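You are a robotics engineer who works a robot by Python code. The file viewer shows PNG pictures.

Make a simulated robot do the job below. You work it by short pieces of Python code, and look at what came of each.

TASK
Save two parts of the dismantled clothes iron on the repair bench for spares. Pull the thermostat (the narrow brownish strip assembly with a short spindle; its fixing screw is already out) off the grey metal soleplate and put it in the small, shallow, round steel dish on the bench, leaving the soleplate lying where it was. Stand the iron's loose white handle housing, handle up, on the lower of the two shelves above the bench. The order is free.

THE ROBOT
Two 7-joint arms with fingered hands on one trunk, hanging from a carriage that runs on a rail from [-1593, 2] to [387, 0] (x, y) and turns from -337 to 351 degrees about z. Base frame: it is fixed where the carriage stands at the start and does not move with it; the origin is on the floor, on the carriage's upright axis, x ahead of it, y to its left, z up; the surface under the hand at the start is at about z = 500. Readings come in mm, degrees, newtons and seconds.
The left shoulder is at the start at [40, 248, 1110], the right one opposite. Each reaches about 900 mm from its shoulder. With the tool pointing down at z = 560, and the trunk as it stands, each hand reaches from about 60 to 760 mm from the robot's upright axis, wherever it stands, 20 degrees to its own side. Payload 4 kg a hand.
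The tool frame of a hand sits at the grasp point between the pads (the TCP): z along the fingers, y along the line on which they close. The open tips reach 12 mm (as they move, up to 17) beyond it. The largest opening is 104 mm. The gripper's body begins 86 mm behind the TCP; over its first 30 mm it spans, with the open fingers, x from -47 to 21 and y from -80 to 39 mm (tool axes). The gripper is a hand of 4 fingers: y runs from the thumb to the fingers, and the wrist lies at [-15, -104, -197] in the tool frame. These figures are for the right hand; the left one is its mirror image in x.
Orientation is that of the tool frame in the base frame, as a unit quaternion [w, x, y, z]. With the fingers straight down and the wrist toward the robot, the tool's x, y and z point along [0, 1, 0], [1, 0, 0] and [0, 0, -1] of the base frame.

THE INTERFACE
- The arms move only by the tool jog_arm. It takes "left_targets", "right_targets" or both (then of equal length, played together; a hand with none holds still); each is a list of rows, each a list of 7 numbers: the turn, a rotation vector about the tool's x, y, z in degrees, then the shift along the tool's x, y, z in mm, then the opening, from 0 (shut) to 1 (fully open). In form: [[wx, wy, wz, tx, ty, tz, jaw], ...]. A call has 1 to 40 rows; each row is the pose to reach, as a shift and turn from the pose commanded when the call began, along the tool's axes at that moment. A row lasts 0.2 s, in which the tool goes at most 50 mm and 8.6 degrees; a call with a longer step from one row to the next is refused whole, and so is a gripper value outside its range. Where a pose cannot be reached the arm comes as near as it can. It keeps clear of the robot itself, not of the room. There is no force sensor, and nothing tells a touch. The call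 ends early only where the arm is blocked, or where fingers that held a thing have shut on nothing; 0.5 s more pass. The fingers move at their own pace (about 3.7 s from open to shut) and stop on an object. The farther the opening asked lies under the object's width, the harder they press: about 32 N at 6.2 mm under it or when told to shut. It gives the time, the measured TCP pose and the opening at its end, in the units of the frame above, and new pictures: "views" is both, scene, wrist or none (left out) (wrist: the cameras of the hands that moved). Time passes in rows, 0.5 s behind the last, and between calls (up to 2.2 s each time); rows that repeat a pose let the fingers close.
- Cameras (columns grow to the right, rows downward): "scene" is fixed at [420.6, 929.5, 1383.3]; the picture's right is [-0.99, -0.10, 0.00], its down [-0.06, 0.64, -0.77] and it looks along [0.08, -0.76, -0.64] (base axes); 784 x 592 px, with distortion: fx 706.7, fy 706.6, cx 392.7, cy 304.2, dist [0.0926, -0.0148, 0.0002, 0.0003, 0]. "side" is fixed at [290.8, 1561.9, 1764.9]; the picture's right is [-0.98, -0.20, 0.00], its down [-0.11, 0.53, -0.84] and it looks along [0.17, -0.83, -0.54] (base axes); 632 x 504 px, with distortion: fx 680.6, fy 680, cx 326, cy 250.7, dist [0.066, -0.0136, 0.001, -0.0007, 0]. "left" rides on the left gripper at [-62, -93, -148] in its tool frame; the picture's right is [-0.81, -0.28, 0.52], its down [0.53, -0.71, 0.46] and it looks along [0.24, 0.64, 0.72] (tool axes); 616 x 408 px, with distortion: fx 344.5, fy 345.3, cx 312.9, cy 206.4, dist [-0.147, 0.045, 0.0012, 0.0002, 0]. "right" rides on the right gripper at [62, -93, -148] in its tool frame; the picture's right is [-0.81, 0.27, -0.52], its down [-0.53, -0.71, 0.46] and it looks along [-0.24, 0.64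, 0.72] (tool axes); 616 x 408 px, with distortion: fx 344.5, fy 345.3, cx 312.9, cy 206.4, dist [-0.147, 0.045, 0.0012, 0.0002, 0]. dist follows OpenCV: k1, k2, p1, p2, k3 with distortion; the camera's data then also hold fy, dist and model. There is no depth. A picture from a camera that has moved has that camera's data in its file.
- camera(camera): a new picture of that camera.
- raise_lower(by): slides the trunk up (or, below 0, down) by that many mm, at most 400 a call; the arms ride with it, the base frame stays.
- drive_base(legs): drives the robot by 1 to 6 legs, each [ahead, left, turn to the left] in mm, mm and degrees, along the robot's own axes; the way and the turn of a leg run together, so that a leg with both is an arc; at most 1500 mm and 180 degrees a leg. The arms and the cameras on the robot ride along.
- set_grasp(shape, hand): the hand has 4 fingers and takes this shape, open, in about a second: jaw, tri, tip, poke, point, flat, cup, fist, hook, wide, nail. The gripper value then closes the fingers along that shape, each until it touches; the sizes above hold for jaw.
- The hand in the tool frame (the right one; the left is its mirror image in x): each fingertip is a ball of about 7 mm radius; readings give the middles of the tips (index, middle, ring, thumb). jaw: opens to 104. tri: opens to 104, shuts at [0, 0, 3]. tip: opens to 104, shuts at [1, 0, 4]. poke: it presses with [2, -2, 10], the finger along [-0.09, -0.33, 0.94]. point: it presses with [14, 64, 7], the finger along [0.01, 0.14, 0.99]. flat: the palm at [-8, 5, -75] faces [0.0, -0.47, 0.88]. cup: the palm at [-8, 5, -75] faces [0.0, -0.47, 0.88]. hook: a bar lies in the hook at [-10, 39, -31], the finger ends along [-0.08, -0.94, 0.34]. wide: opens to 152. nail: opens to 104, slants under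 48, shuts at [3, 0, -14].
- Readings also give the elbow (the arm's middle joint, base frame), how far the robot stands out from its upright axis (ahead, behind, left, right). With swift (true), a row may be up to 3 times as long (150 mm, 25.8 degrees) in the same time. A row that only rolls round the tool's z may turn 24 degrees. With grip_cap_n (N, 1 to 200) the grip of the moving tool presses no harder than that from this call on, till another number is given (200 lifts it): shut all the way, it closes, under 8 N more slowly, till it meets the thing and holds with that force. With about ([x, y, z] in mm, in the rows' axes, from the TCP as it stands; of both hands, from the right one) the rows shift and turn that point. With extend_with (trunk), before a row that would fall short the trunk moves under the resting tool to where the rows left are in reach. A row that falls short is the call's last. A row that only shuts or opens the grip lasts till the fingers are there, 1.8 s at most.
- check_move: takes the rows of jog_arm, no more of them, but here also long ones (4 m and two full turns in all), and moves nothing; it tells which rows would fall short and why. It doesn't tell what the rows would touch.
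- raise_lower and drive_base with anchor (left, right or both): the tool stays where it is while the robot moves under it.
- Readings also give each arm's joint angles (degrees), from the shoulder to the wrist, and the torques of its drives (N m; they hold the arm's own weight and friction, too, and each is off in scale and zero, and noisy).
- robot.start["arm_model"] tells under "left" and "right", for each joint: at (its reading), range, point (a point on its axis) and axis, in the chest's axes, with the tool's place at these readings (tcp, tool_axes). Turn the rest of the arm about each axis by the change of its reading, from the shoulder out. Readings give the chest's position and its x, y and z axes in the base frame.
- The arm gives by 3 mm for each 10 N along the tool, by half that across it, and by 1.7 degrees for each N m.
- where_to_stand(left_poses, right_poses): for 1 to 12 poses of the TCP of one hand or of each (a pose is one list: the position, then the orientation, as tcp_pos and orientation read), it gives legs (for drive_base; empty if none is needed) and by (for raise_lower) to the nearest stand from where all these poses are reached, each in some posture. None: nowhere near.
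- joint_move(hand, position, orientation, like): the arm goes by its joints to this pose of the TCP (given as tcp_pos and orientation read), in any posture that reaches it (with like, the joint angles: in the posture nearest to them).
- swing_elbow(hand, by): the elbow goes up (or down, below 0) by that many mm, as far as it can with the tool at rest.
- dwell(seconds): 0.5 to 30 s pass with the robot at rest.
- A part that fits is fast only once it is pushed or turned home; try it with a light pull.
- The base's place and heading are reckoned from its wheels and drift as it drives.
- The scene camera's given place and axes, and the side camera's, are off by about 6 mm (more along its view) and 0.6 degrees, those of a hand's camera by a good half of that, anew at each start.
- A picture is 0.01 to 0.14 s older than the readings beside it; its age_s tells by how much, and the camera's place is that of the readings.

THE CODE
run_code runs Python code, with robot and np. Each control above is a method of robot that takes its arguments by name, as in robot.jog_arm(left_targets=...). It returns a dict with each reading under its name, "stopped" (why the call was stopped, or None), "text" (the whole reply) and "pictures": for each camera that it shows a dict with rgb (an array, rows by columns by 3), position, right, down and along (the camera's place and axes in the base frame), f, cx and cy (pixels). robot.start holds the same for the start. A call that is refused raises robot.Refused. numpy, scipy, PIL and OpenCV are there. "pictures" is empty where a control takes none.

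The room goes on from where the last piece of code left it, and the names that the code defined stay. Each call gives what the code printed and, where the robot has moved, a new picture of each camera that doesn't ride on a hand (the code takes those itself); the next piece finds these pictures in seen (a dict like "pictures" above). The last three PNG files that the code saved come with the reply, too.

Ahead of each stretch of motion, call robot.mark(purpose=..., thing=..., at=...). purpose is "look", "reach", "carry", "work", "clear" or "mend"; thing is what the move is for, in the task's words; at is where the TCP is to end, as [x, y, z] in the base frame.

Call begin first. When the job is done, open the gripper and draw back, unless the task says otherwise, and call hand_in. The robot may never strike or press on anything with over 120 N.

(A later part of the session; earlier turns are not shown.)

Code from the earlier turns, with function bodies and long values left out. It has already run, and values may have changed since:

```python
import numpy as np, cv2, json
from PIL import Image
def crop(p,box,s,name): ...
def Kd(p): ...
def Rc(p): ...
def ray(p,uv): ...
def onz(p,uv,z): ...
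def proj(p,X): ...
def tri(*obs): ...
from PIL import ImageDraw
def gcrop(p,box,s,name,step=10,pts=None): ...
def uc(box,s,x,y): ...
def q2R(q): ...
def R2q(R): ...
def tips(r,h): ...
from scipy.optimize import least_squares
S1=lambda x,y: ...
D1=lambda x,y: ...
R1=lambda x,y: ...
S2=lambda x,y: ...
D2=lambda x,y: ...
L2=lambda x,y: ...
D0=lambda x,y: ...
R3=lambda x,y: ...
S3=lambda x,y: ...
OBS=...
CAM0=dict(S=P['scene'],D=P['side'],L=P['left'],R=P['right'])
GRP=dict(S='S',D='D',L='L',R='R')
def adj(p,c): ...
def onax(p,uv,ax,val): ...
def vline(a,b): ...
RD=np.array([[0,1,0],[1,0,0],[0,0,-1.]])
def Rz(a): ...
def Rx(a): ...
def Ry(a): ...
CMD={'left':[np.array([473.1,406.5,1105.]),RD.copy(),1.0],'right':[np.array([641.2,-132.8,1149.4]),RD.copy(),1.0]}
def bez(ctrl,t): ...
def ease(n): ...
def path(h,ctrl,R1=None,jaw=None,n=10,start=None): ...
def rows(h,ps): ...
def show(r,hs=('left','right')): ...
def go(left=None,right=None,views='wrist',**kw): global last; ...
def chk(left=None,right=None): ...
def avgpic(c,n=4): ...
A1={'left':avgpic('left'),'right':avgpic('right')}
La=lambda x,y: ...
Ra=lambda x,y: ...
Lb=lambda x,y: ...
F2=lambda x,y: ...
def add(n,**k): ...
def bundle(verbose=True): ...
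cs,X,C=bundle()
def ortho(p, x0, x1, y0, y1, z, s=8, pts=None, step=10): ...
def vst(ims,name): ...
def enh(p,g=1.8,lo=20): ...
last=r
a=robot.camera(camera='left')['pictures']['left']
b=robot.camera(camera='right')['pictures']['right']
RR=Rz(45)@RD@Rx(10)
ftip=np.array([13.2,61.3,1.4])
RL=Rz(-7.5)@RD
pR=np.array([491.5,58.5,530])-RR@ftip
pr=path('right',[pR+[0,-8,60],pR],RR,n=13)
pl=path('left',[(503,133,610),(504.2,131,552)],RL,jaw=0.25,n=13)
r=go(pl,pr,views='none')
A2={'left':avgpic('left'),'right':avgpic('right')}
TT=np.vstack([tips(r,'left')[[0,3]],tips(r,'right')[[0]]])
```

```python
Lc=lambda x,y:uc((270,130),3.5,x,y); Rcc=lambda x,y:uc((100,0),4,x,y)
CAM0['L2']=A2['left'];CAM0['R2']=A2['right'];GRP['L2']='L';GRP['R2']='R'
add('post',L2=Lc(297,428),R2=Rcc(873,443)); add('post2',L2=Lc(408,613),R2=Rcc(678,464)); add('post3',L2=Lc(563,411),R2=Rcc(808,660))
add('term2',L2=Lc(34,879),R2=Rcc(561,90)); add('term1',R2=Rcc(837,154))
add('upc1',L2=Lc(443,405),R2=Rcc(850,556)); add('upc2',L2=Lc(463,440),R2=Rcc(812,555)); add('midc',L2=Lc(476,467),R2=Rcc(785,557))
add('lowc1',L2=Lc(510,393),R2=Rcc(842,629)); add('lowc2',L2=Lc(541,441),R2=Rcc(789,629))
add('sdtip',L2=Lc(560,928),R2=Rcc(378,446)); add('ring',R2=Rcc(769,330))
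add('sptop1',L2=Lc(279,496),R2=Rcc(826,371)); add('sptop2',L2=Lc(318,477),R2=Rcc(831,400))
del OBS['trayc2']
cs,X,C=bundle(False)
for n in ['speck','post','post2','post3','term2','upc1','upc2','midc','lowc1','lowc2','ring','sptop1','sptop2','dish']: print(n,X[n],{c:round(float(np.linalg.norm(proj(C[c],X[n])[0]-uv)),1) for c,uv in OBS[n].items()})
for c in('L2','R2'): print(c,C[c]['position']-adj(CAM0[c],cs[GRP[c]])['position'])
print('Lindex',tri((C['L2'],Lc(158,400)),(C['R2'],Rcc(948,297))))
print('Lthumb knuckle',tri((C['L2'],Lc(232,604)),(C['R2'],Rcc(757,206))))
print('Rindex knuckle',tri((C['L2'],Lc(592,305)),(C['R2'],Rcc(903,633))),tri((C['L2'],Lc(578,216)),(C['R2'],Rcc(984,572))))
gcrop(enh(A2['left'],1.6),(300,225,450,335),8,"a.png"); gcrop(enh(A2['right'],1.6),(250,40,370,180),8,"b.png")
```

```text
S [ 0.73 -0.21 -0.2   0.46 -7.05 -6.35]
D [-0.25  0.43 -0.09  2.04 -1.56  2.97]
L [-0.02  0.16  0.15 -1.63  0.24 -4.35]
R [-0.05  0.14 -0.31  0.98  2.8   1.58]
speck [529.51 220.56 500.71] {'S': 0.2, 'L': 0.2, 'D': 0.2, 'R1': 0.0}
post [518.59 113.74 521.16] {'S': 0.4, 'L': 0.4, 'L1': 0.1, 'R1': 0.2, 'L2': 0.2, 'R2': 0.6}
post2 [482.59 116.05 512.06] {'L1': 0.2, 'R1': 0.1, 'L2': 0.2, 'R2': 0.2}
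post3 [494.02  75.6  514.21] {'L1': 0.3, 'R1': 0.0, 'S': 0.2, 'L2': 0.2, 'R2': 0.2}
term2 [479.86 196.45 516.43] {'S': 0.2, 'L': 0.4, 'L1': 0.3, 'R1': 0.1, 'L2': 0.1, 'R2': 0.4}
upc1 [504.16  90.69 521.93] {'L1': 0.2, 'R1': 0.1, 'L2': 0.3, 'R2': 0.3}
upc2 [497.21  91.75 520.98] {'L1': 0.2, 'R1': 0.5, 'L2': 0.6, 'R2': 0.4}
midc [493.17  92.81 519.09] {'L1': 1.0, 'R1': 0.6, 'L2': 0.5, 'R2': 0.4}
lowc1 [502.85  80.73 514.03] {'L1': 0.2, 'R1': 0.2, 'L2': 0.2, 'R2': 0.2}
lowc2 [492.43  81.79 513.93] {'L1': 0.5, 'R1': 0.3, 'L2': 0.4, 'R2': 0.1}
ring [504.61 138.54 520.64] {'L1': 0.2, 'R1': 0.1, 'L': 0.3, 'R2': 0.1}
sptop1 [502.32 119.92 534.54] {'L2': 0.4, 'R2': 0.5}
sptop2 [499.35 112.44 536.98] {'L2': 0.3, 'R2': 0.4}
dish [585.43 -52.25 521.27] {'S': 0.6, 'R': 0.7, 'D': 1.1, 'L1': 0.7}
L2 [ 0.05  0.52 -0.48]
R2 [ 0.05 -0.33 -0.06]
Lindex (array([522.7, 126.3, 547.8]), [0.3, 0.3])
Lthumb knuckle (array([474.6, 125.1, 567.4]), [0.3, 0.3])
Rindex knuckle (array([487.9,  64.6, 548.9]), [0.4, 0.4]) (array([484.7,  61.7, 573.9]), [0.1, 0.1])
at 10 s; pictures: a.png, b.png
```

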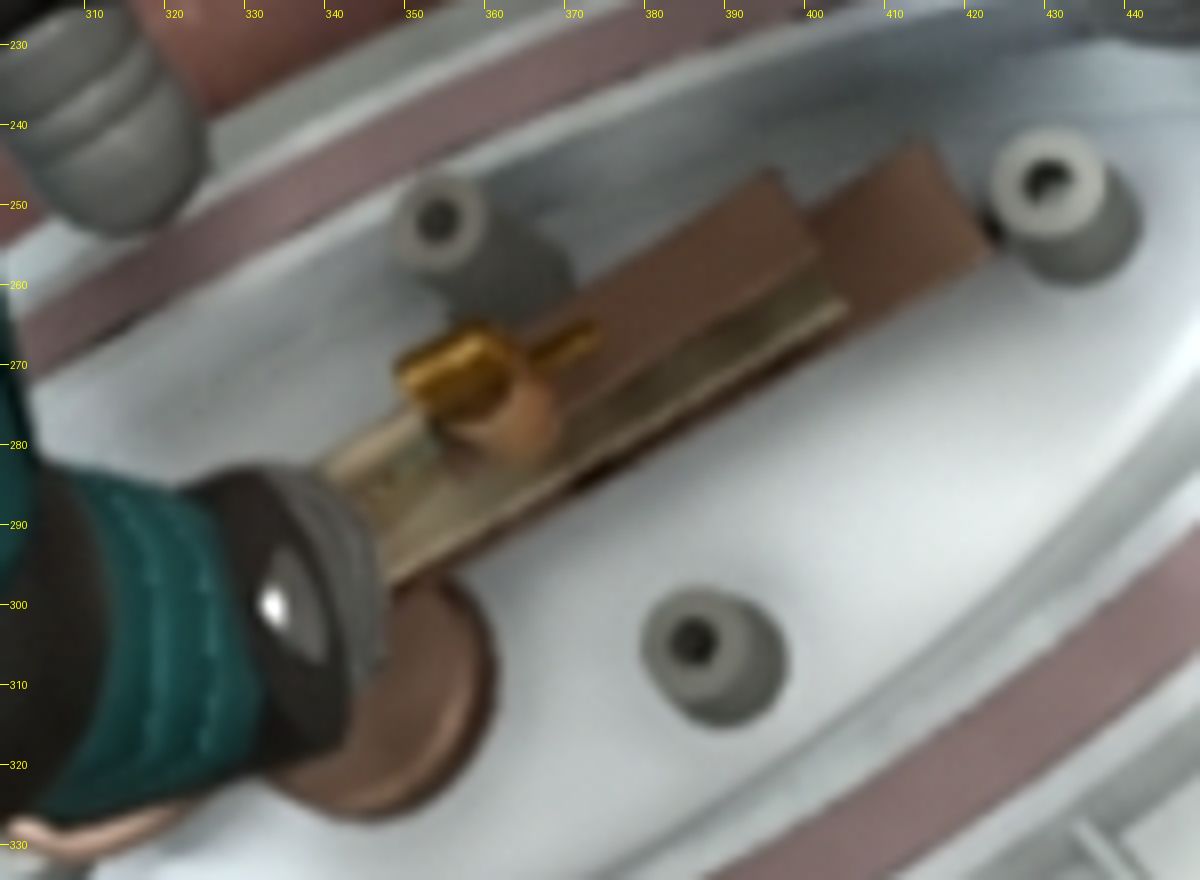

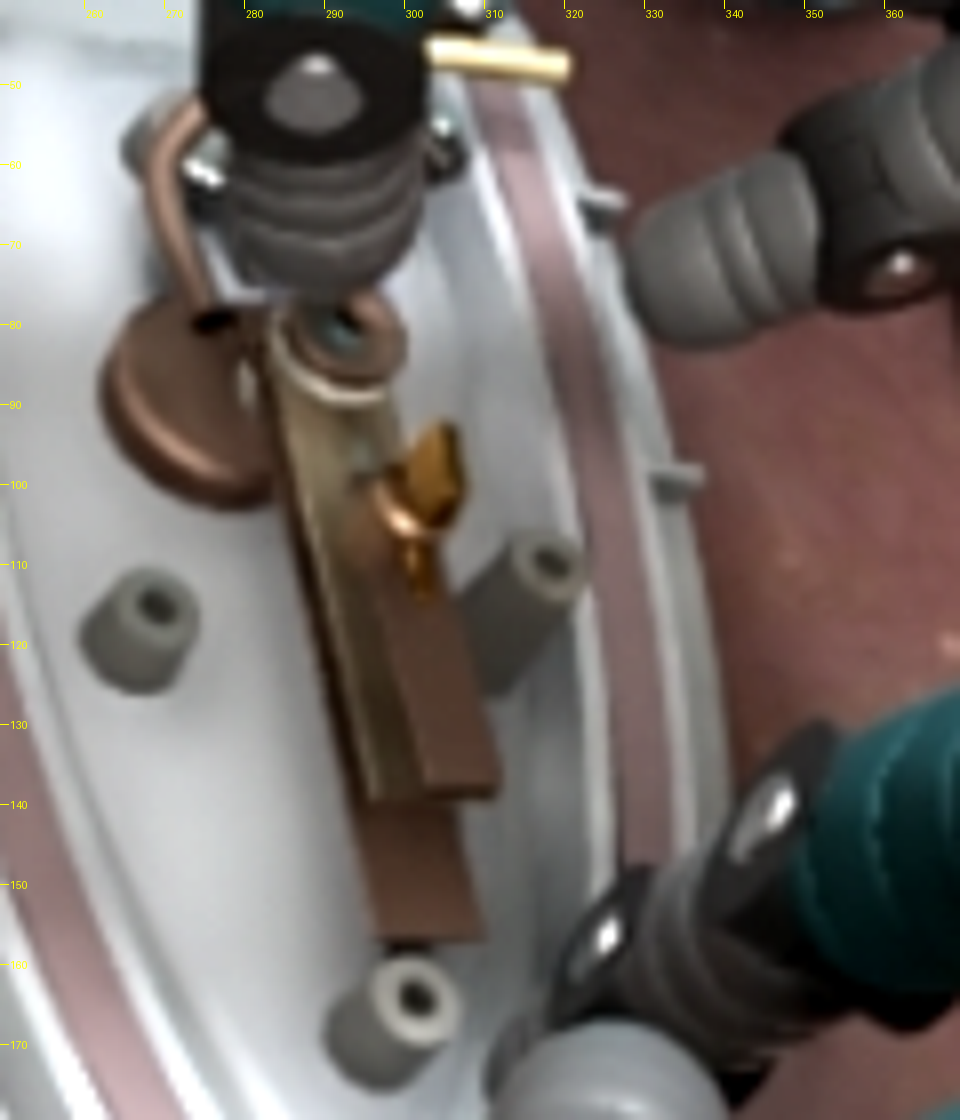

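```python
pr=path('right',[CMD['right'][0]+[-1.4,-3.3,-8],CMD['right'][0]+[-1.4,-3.3,-24.5]],n=7)
pl=path('left',[(503.4,130.2,535),(503.4,130.2,521.8)],jaw=0.21,n=7)
robot.mark(purpose="reach",thing="thermostat, holding the soleplate down",at=[503.4,130.2,521.8])
r=go(pl,pr,views='none')
def look2(r):
    global A,TT
    A={'left':adj(avgpic('left'),cs['L']),'right':adj(avgpic('right'),cs['R'])}
    TT=np.vstack([tips(r,'left')[[0,3]],tips(r,'right')[[0]]]); print(TT)
    pts=np.vstack([TT]+[X[n] for n in('post','post2','post3','term2','lowc1','lowc2')])
    gcrop(enh(A['left'],1.4),(220,110,520,370),4,"a.png",step=20,pts=pts)
    gcrop(enh(A['right'],1.4),(190,0,400,200),5.5,"b.png",step=20,pts=pts)
look2(r)
```

```text
stopped None clock 11.3 base [-0.3, -0.6, 0.1] chest [-0.4, 1.1, 1110.4]
left [504.3, 129.6, 521.5] [0.002, 0.752, 0.659, -0.001] open 23.0 cmd [503.4 130.2 521.8] elbow [137.6, 370.9, 826.0]
   q [15.2, 25.9, -49.4, 84.7, 2.4, -47.7, 46.7] tau [13.45, 2.23, 2.81, 4.46, -0.33, 0.62, 0.02]
   tips [[-0.3, 18.2, 4.2], [8.5, -3.9, -46.4], [25.0, -7.0, -55.3], [-0.1, -19.1, 2.6]]
right [459.2, 6.0, 520.2] [-0.031, 0.38, 0.922, -0.073] open 95.9 cmd [456.92   3.35 517.52] elbow [269.7, -329.6, 895.8]
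   q [47.2, 19.9, -93.2, 76.1, -142.5, 40.0, -150.0] tau [7.48, 0.21, 3.14, 3.58, -0.44, 0.19, -0.25]
   tips [[13.5, 62.2, 0.0], [-9.8, -7.8, -58.0], [-24.8, -10.2, -63.6], [18.4, 30.5, -26.6]]
[[522.31 126.9  517.33]
 [485.36 132.   518.87]
 [492.89  59.1  510.39]]
at 11 s; pictures: scene, side, a.png, b.png
```

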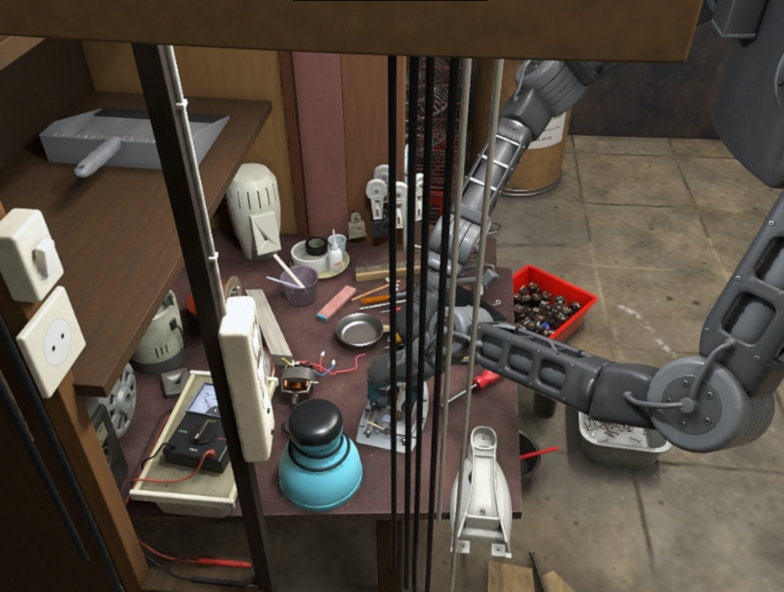

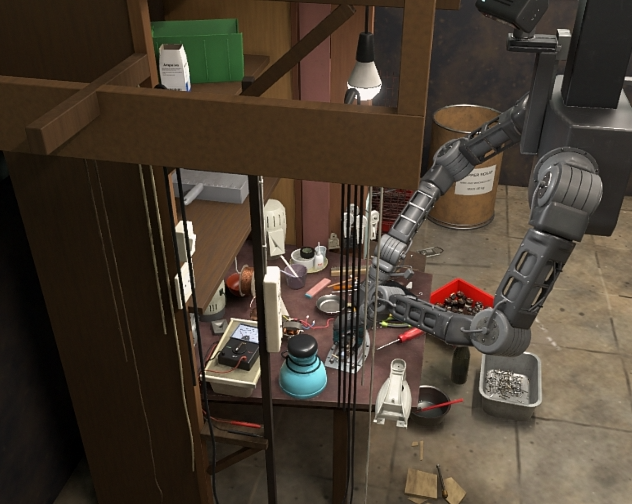

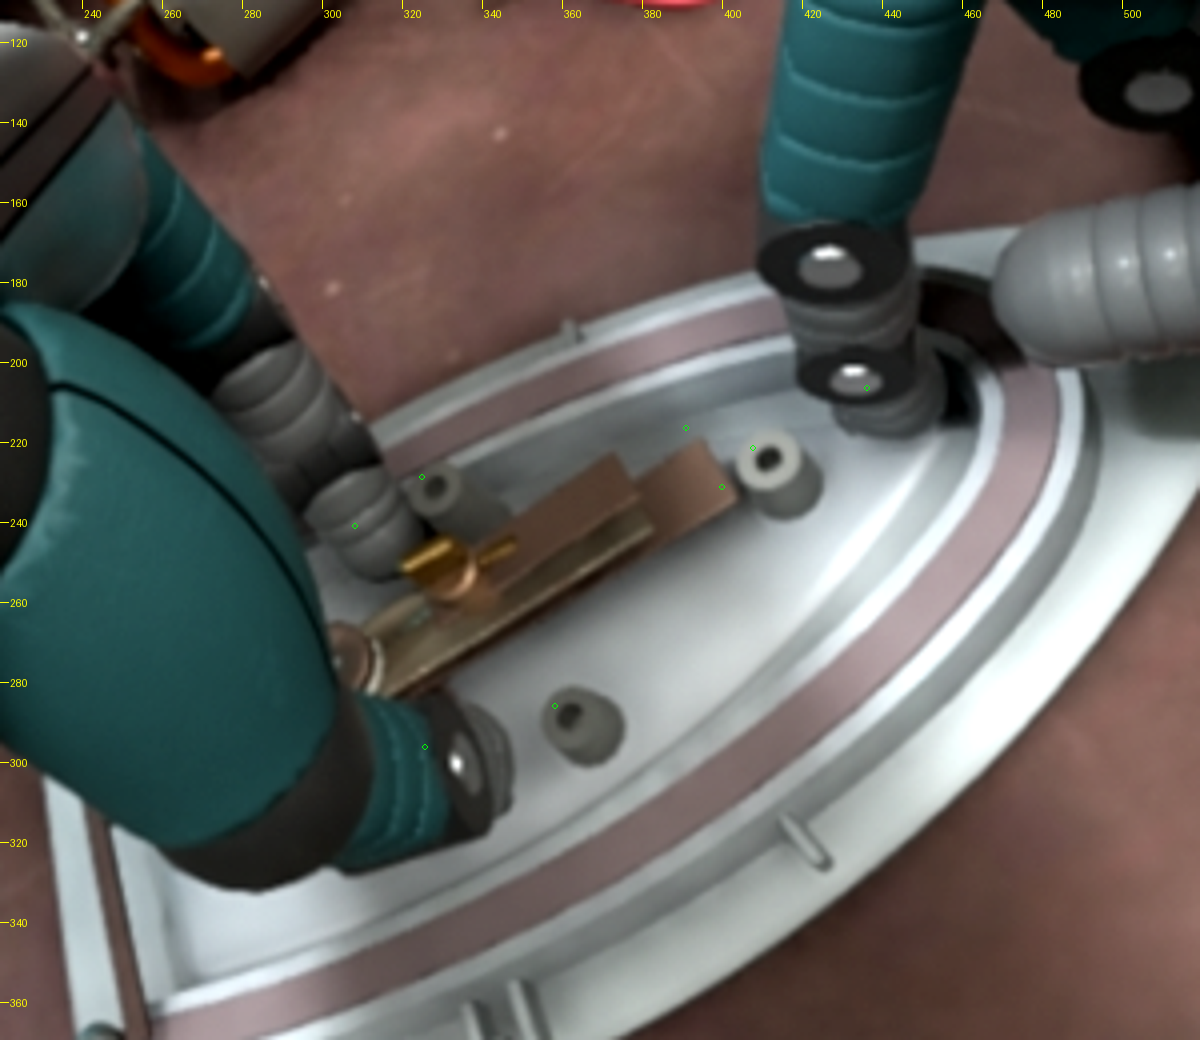

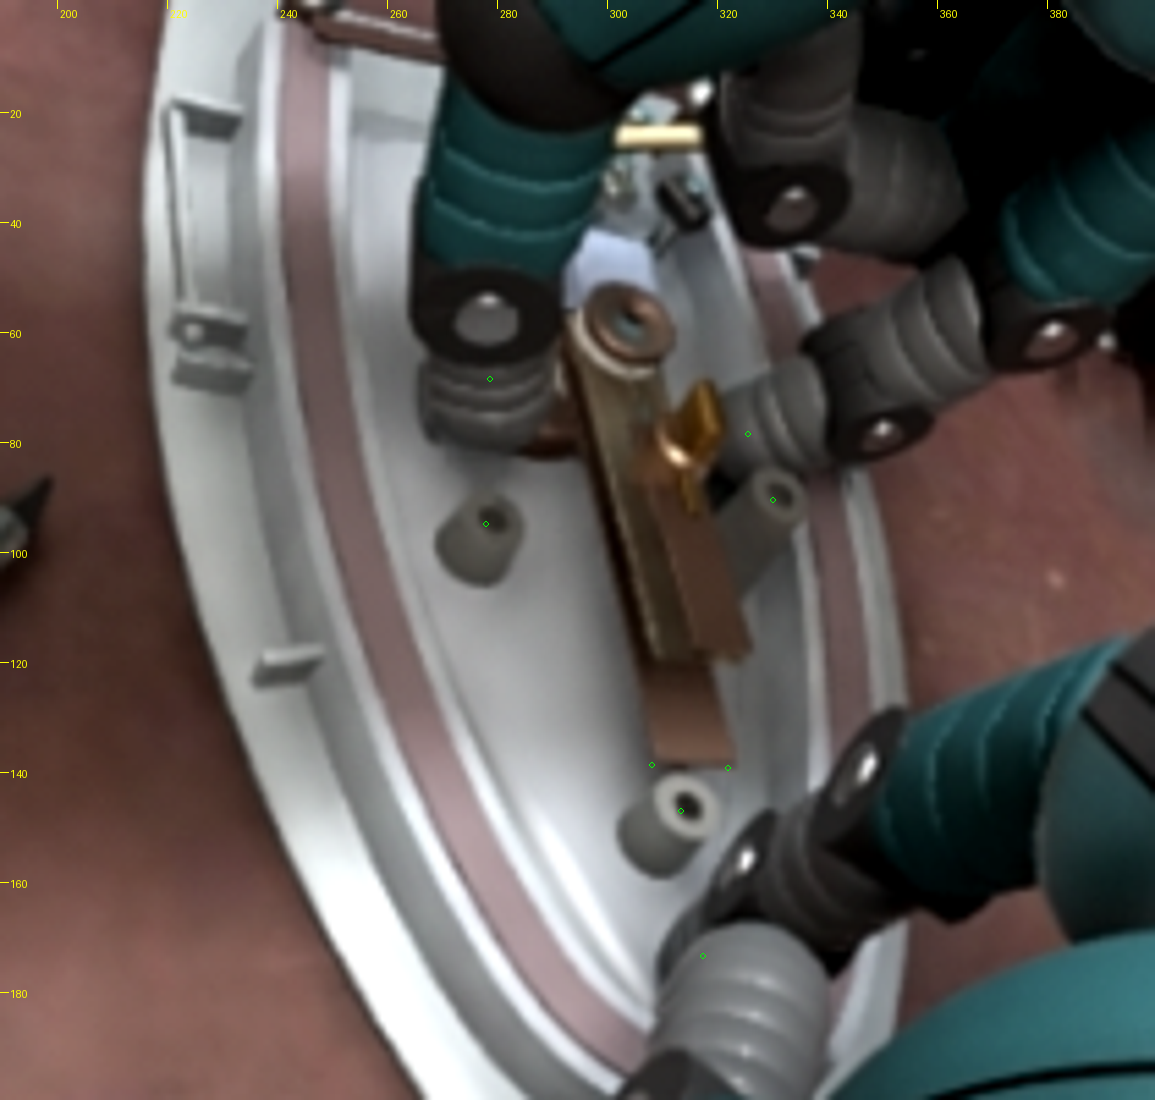

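```python
def pnp(p,obs):
    Xs=np.array([X[n] for n in obs]); uv=np.array(list(obs.values()))
    s=least_squares(lambda c:np.r_[(proj(adj(p,c),Xs)-uv).ravel()/.3,c/np.array([.15]*3+[1]*3)],np.zeros(6))
    q=adj(p,s.x); print('corr',s.x[:3],q['position']-p['position'],np.abs(s.fun[:-6]).max()*.3); return q
Ld=lambda x,y:uc((220,110),4,x,y); Rd=lambda x,y:uc((190,0),5.5,x,y)
l3=pnp(A['left'],dict(post=Ld(435,487),post2=Ld(568,714),post3=Ld(768,458),lowc1=Ld(703,437),lowc2=Ld(739,495),upc1=Ld(612,453)))
r3=pnp(A['right'],dict(post=Rd(779,495),post2=Rd(493,519),post3=Rd(687,806),lowc1=Rd(734,765),lowc2=Rd(658,761),upc1=Rd(751,655)))
print('thumb knuckle',tri((l3,Ld(463,769)),(r3,Rd(486,320))))
print('index',tri((l3,Ld(372,530)),(r3,Rd(745,437))))
print('index knuckle',tri((l3,Ld(357,422)),(r3,Rd(882,432))))
Lt=np.array(last['left_tcp_pos'])
def mv(p,q,Xw): return q['position']+Rc(q)@Rc(p).T@(Xw-p['position'])
print(mv(A['left'],l3,Lt),mv(A['left'],l3,TT[0]),mv(A['left'],l3,TT[1]))
```

```text
corr [ 0.07 -0.14 -0.06] [1.5  0.6  0.72] 0.6168097185535545
corr [-0.05 -0.04 -0.06] [-0.36 -0.02 -0.56] 0.2709433837620452
thumb knuckle (array([472.9, 124.2, 536.8]), [0.4, 0.4])
index (array([522. , 126.3, 516.6]), [0.8, 0.8])
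index knuckle (array([529. , 116.6, 531. ]), [0.4, 0.4])
[506.12 130.39 522.5 ] [524.14 127.7  518.38] [487.18 132.76 519.83]
at 11 s; pictures: none, as the robot has not moved
```

```python
robot.mark(purpose="work",thing="thermostat",at=[502.5,130.2,520.3])
pL=np.array([502.5,130.2,520.3]); pRr=CMD['right'][0]+[0,0,-4]
pl=[(pL,RL,0.15),(pL,RL,0.0)]
pr=[(pRr+[0,0,2],RR,1.0),(pRr,RR,1.0)]
pl+= [(pL,RL,0.0)]; pr+=[(pRr,RR,1.0)]
r=go(pl,pr,views='none'); look2(r)
```

```text
stopped None clock 12.4 base [-0.3, -0.6, 0.1] chest [-0.6, 0.8, 1110.4]
left [500.7, 129.7, 519.1] [0.001, 0.752, 0.66, -0.002] open 14.4 cmd [502.5 130.2 520.3] elbow [139.2, 367.9, 822.3]
   q [15.0, 25.8, -49.4, 84.6, 2.2, -47.6, 46.9] tau [15.21, 1.77, 3.21, 4.5, -0.46, 0.98, 0.05]
   tips [[-1.0, 8.7, 1.6], [9.1, -3.9, -50.6], [25.4, -6.8, -60.1], [0.1, -10.8, 1.9]]
right [459.3, 6.7, 518.1] [-0.03, 0.38, 0.922, -0.066] open 95.9 cmd [456.92   3.35 513.52] elbow [268.7, -332.4, 893.2]
   q [46.8, 20.2, -93.0, 76.2, -143.3, 38.8, -149.6] tau [6.28, 1.44, 1.97, 2.15, -0.38, 0.84, -0.32]
   tips [[12.5, 62.8, 0.7], [-9.8, -7.8, -58.0], [-24.8, -10.2, -63.6], [18.4, 30.5, -26.6]]
[[509.19 127.57 517.49]
 [490.   131.19 517.21]
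 [494.13  59.55 508.39]]
at 12 s; pictures: scene, side, a.png, b.png
```

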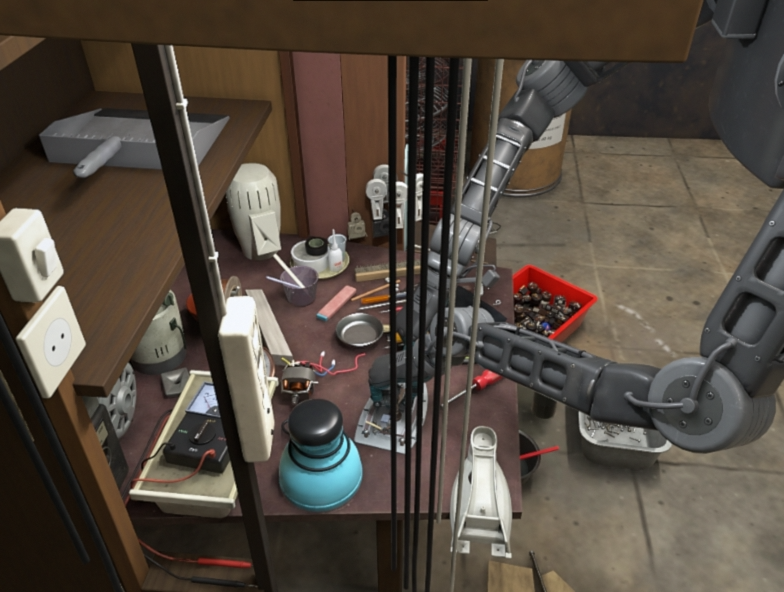

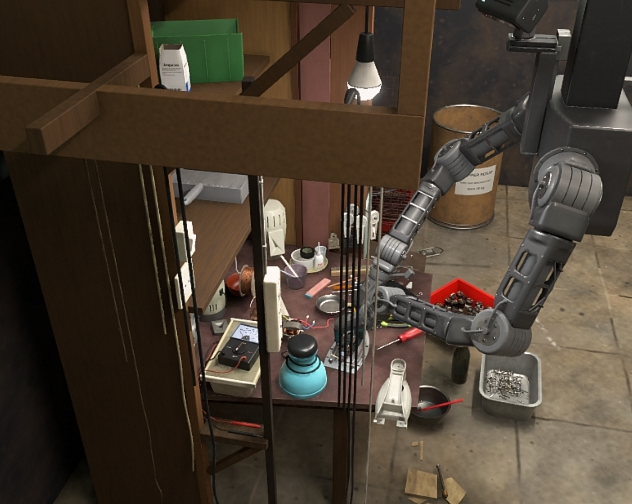

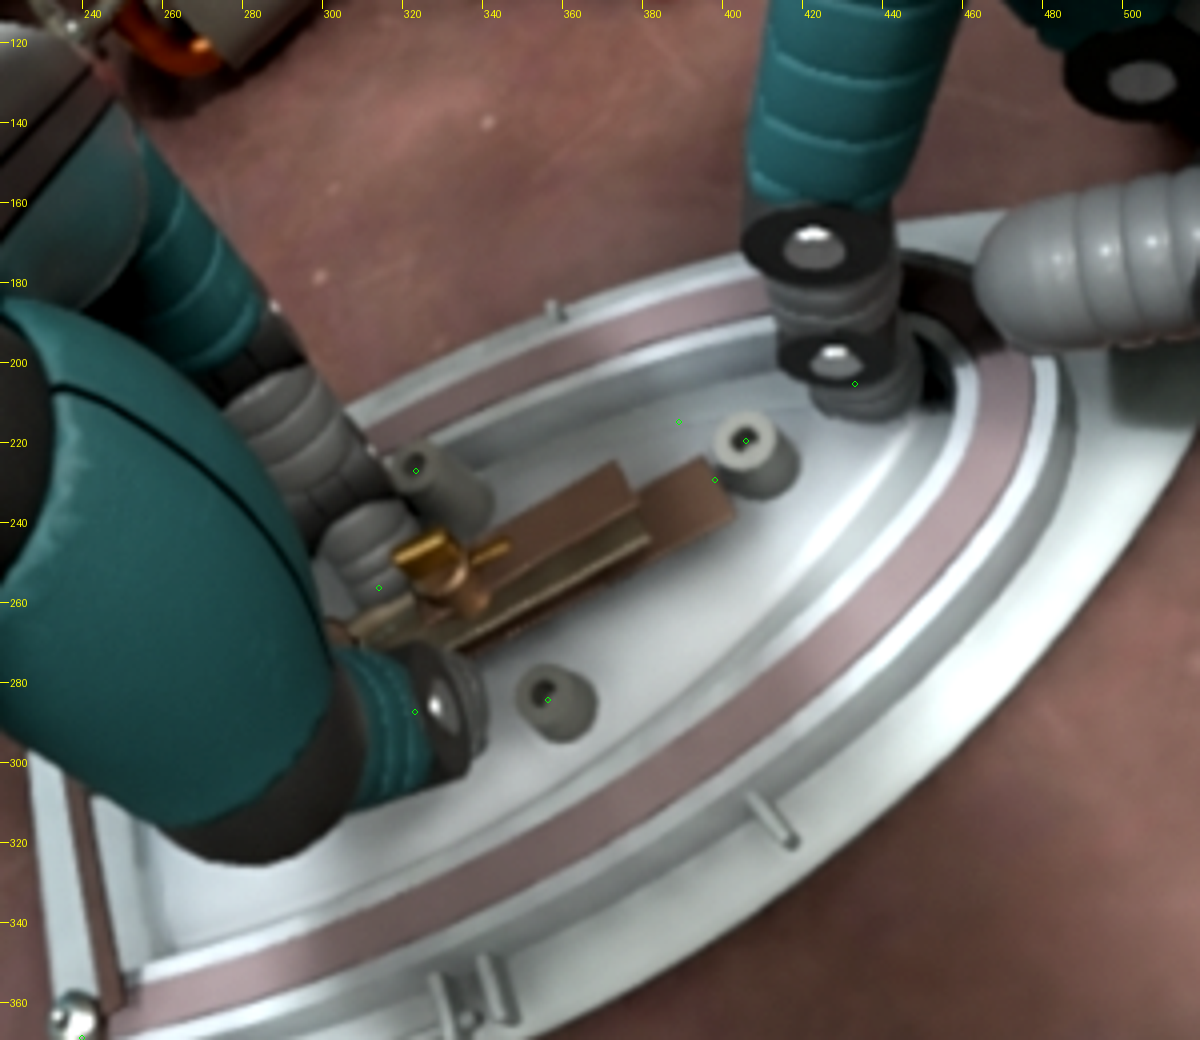

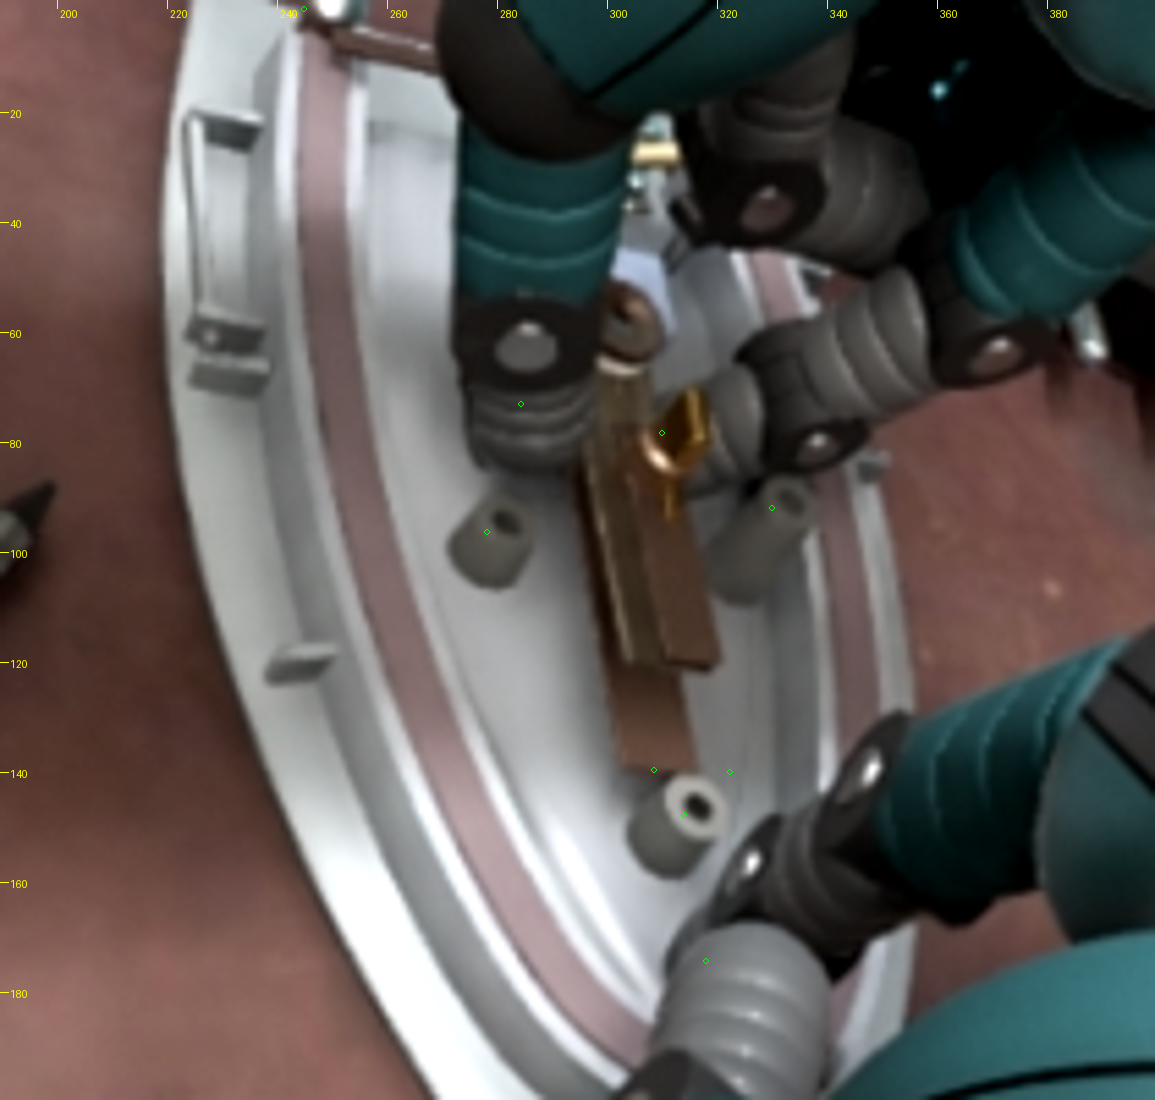

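```python
rr=robot.camera(camera='left'); print(rr['text'][:900])
gcrop(enh(A['left'],1.8),(285,205,425,320),9,"a.png"); gcrop(enh(A['right'],1.8),(260,35,360,165),9,"b.png")
Sx=adj(avgpic('scene'),cs['S']); gcrop(enh(Sx,1.4),(345,350,445,460),10,"c.png")
l3,r3=A['left'],A['right']
for n,a,b in [('post',(414,464),(789,496)),('post2',(544,694),(505,521)),('post3',(744,439),(698,806)),('lowc1',(703,455),(699,771)),('lowc2',(736,514),(621,767)),('upc1',(616,460),(721,665)),('midc',(651,540),(626,663)),('sptop1',(393,556),(697,390))]:
    x,e=tri((l3,Ld(*a)),(r3,Rd(*b))); print(n,x,e,x-X[n])
print('thumb knuckle',tri((l3,Ld(443,712)),(r3,Rd(525,348))))
print('index knuckle',tri((l3,Ld(372,456)),(r3,Rd(815,445))))
```

```text
taken
post [517.2 112.4 525.3] [0.6, 0.6] [-1.39 -1.34  4.14]
post2 [482.4 115.2 515.5] [0.6, 0.6] [-0.19 -0.85  3.44]
post3 [493.8  75.5 516.5] [0.7, 0.7] [-0.22 -0.1   2.29]
lowc1 [496.8  80.8 514.9] [0.8, 0.8] [-6.05  0.07  0.87]
lowc2 [486.9  82.2 514.5] [0.6, 0.6] [-5.53  0.41  0.57]
upc1 [498.8  89.9 523.2] [0.7, 0.7] [-5.36 -0.79  1.27]
midc [488.2  92.4 520.2] [0.7, 0.7] [-4.97 -0.41  1.11]
sptop1 [498.7 118.1 536.7] [0.7, 0.7] [-3.62 -1.82  2.16]
thumb knuckle (array([476.2, 121.2, 538.2]), [0.8, 0.8])
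index knuckle (array([518.3, 115.5, 531.3]), [0.9, 0.9])
at 12 s; pictures: a.png, b.png, c.png
```

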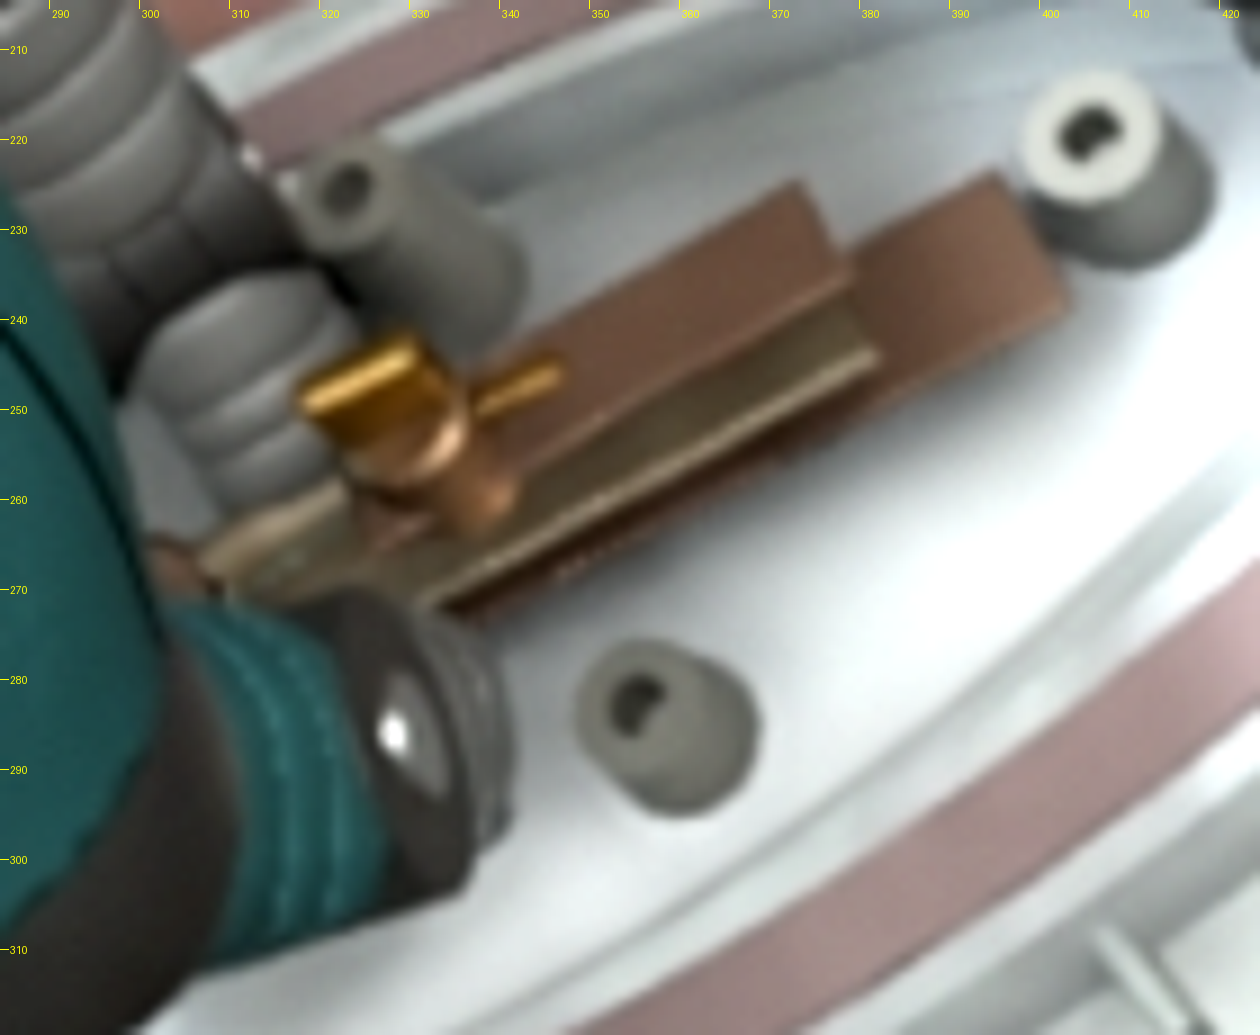

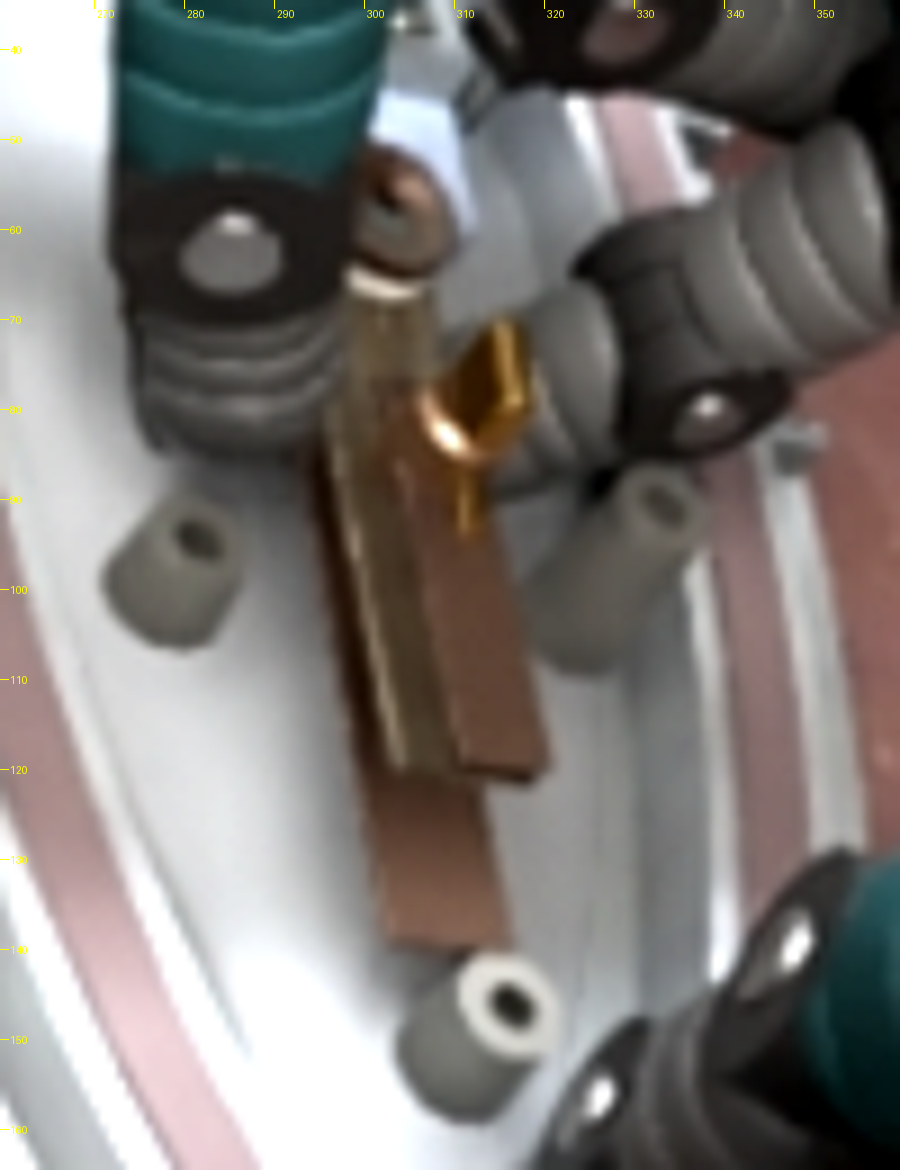

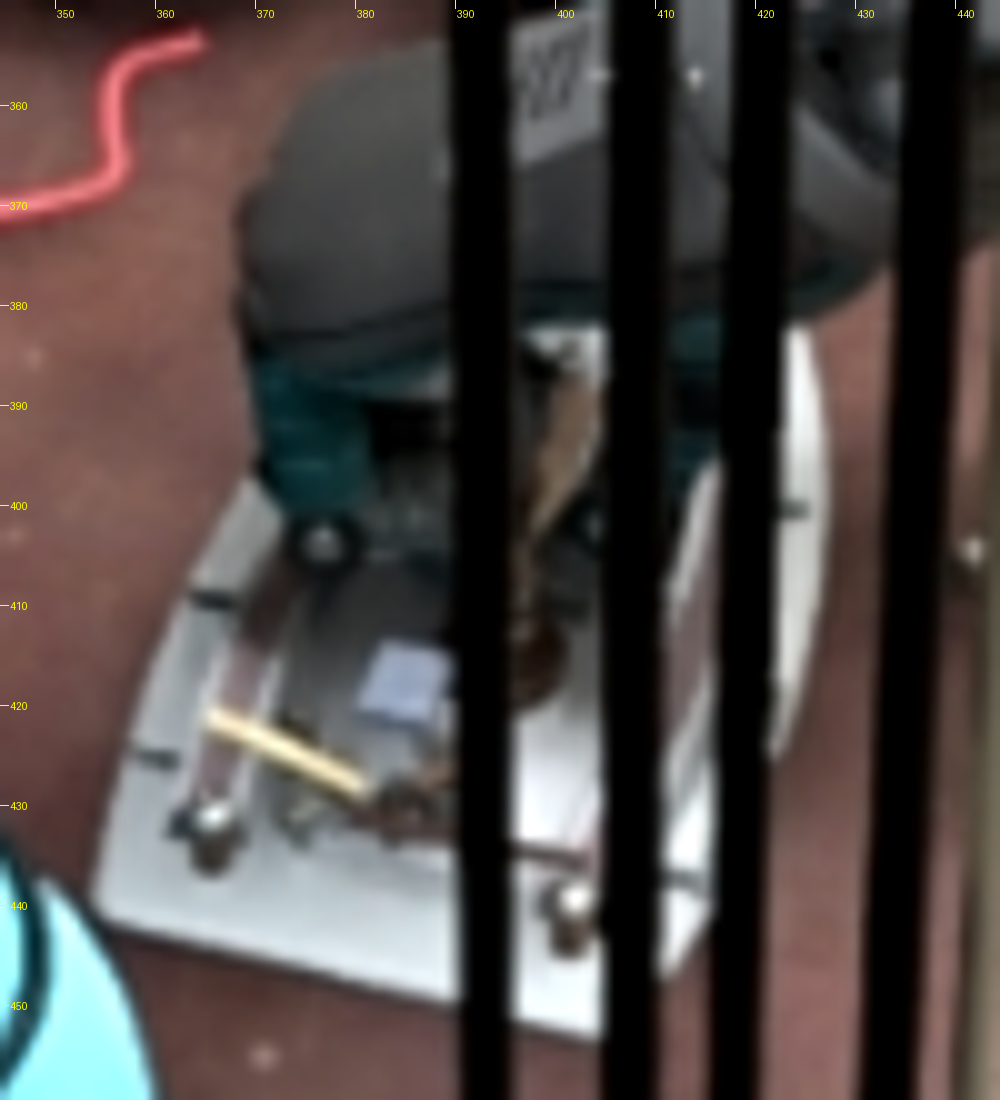

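```python
robot.mark(purpose="work",thing="thermostat",at=[502,130.2,533])
pl=path('left',[(502,130.2,533)],n=5)
r=go(pl,None,views='none'); look2(r)
```

```text
stopped None clock 14.6 base [-0.3, -0.6, 0.1] chest [-0.2, 0.7, 1110.4]
left [500.0, 129.6, 532.5] [0.002, 0.752, 0.66, -0.001] open 11.3 cmd [502.  130.2 533. ] elbow [137.5, 375.4, 826.5]
   q [14.8, 26.9, -49.0, 87.6, 3.0, -49.6, 46.5] tau [13.67, 2.59, 2.75, 4.29, -0.31, 0.58, 0.01]
   tips [[-1.0, 8.7, 1.6], [7.9, -2.3, -59.2], [24.9, -3.7, -65.8], [-1.3, -10.4, 1.1]]
[[508.5  127.47 530.92]
 [489.52 129.66 531.39]
 [494.16  58.38 508.7 ]]
at 15 s; pictures: scene, side, a.png, b.png
```

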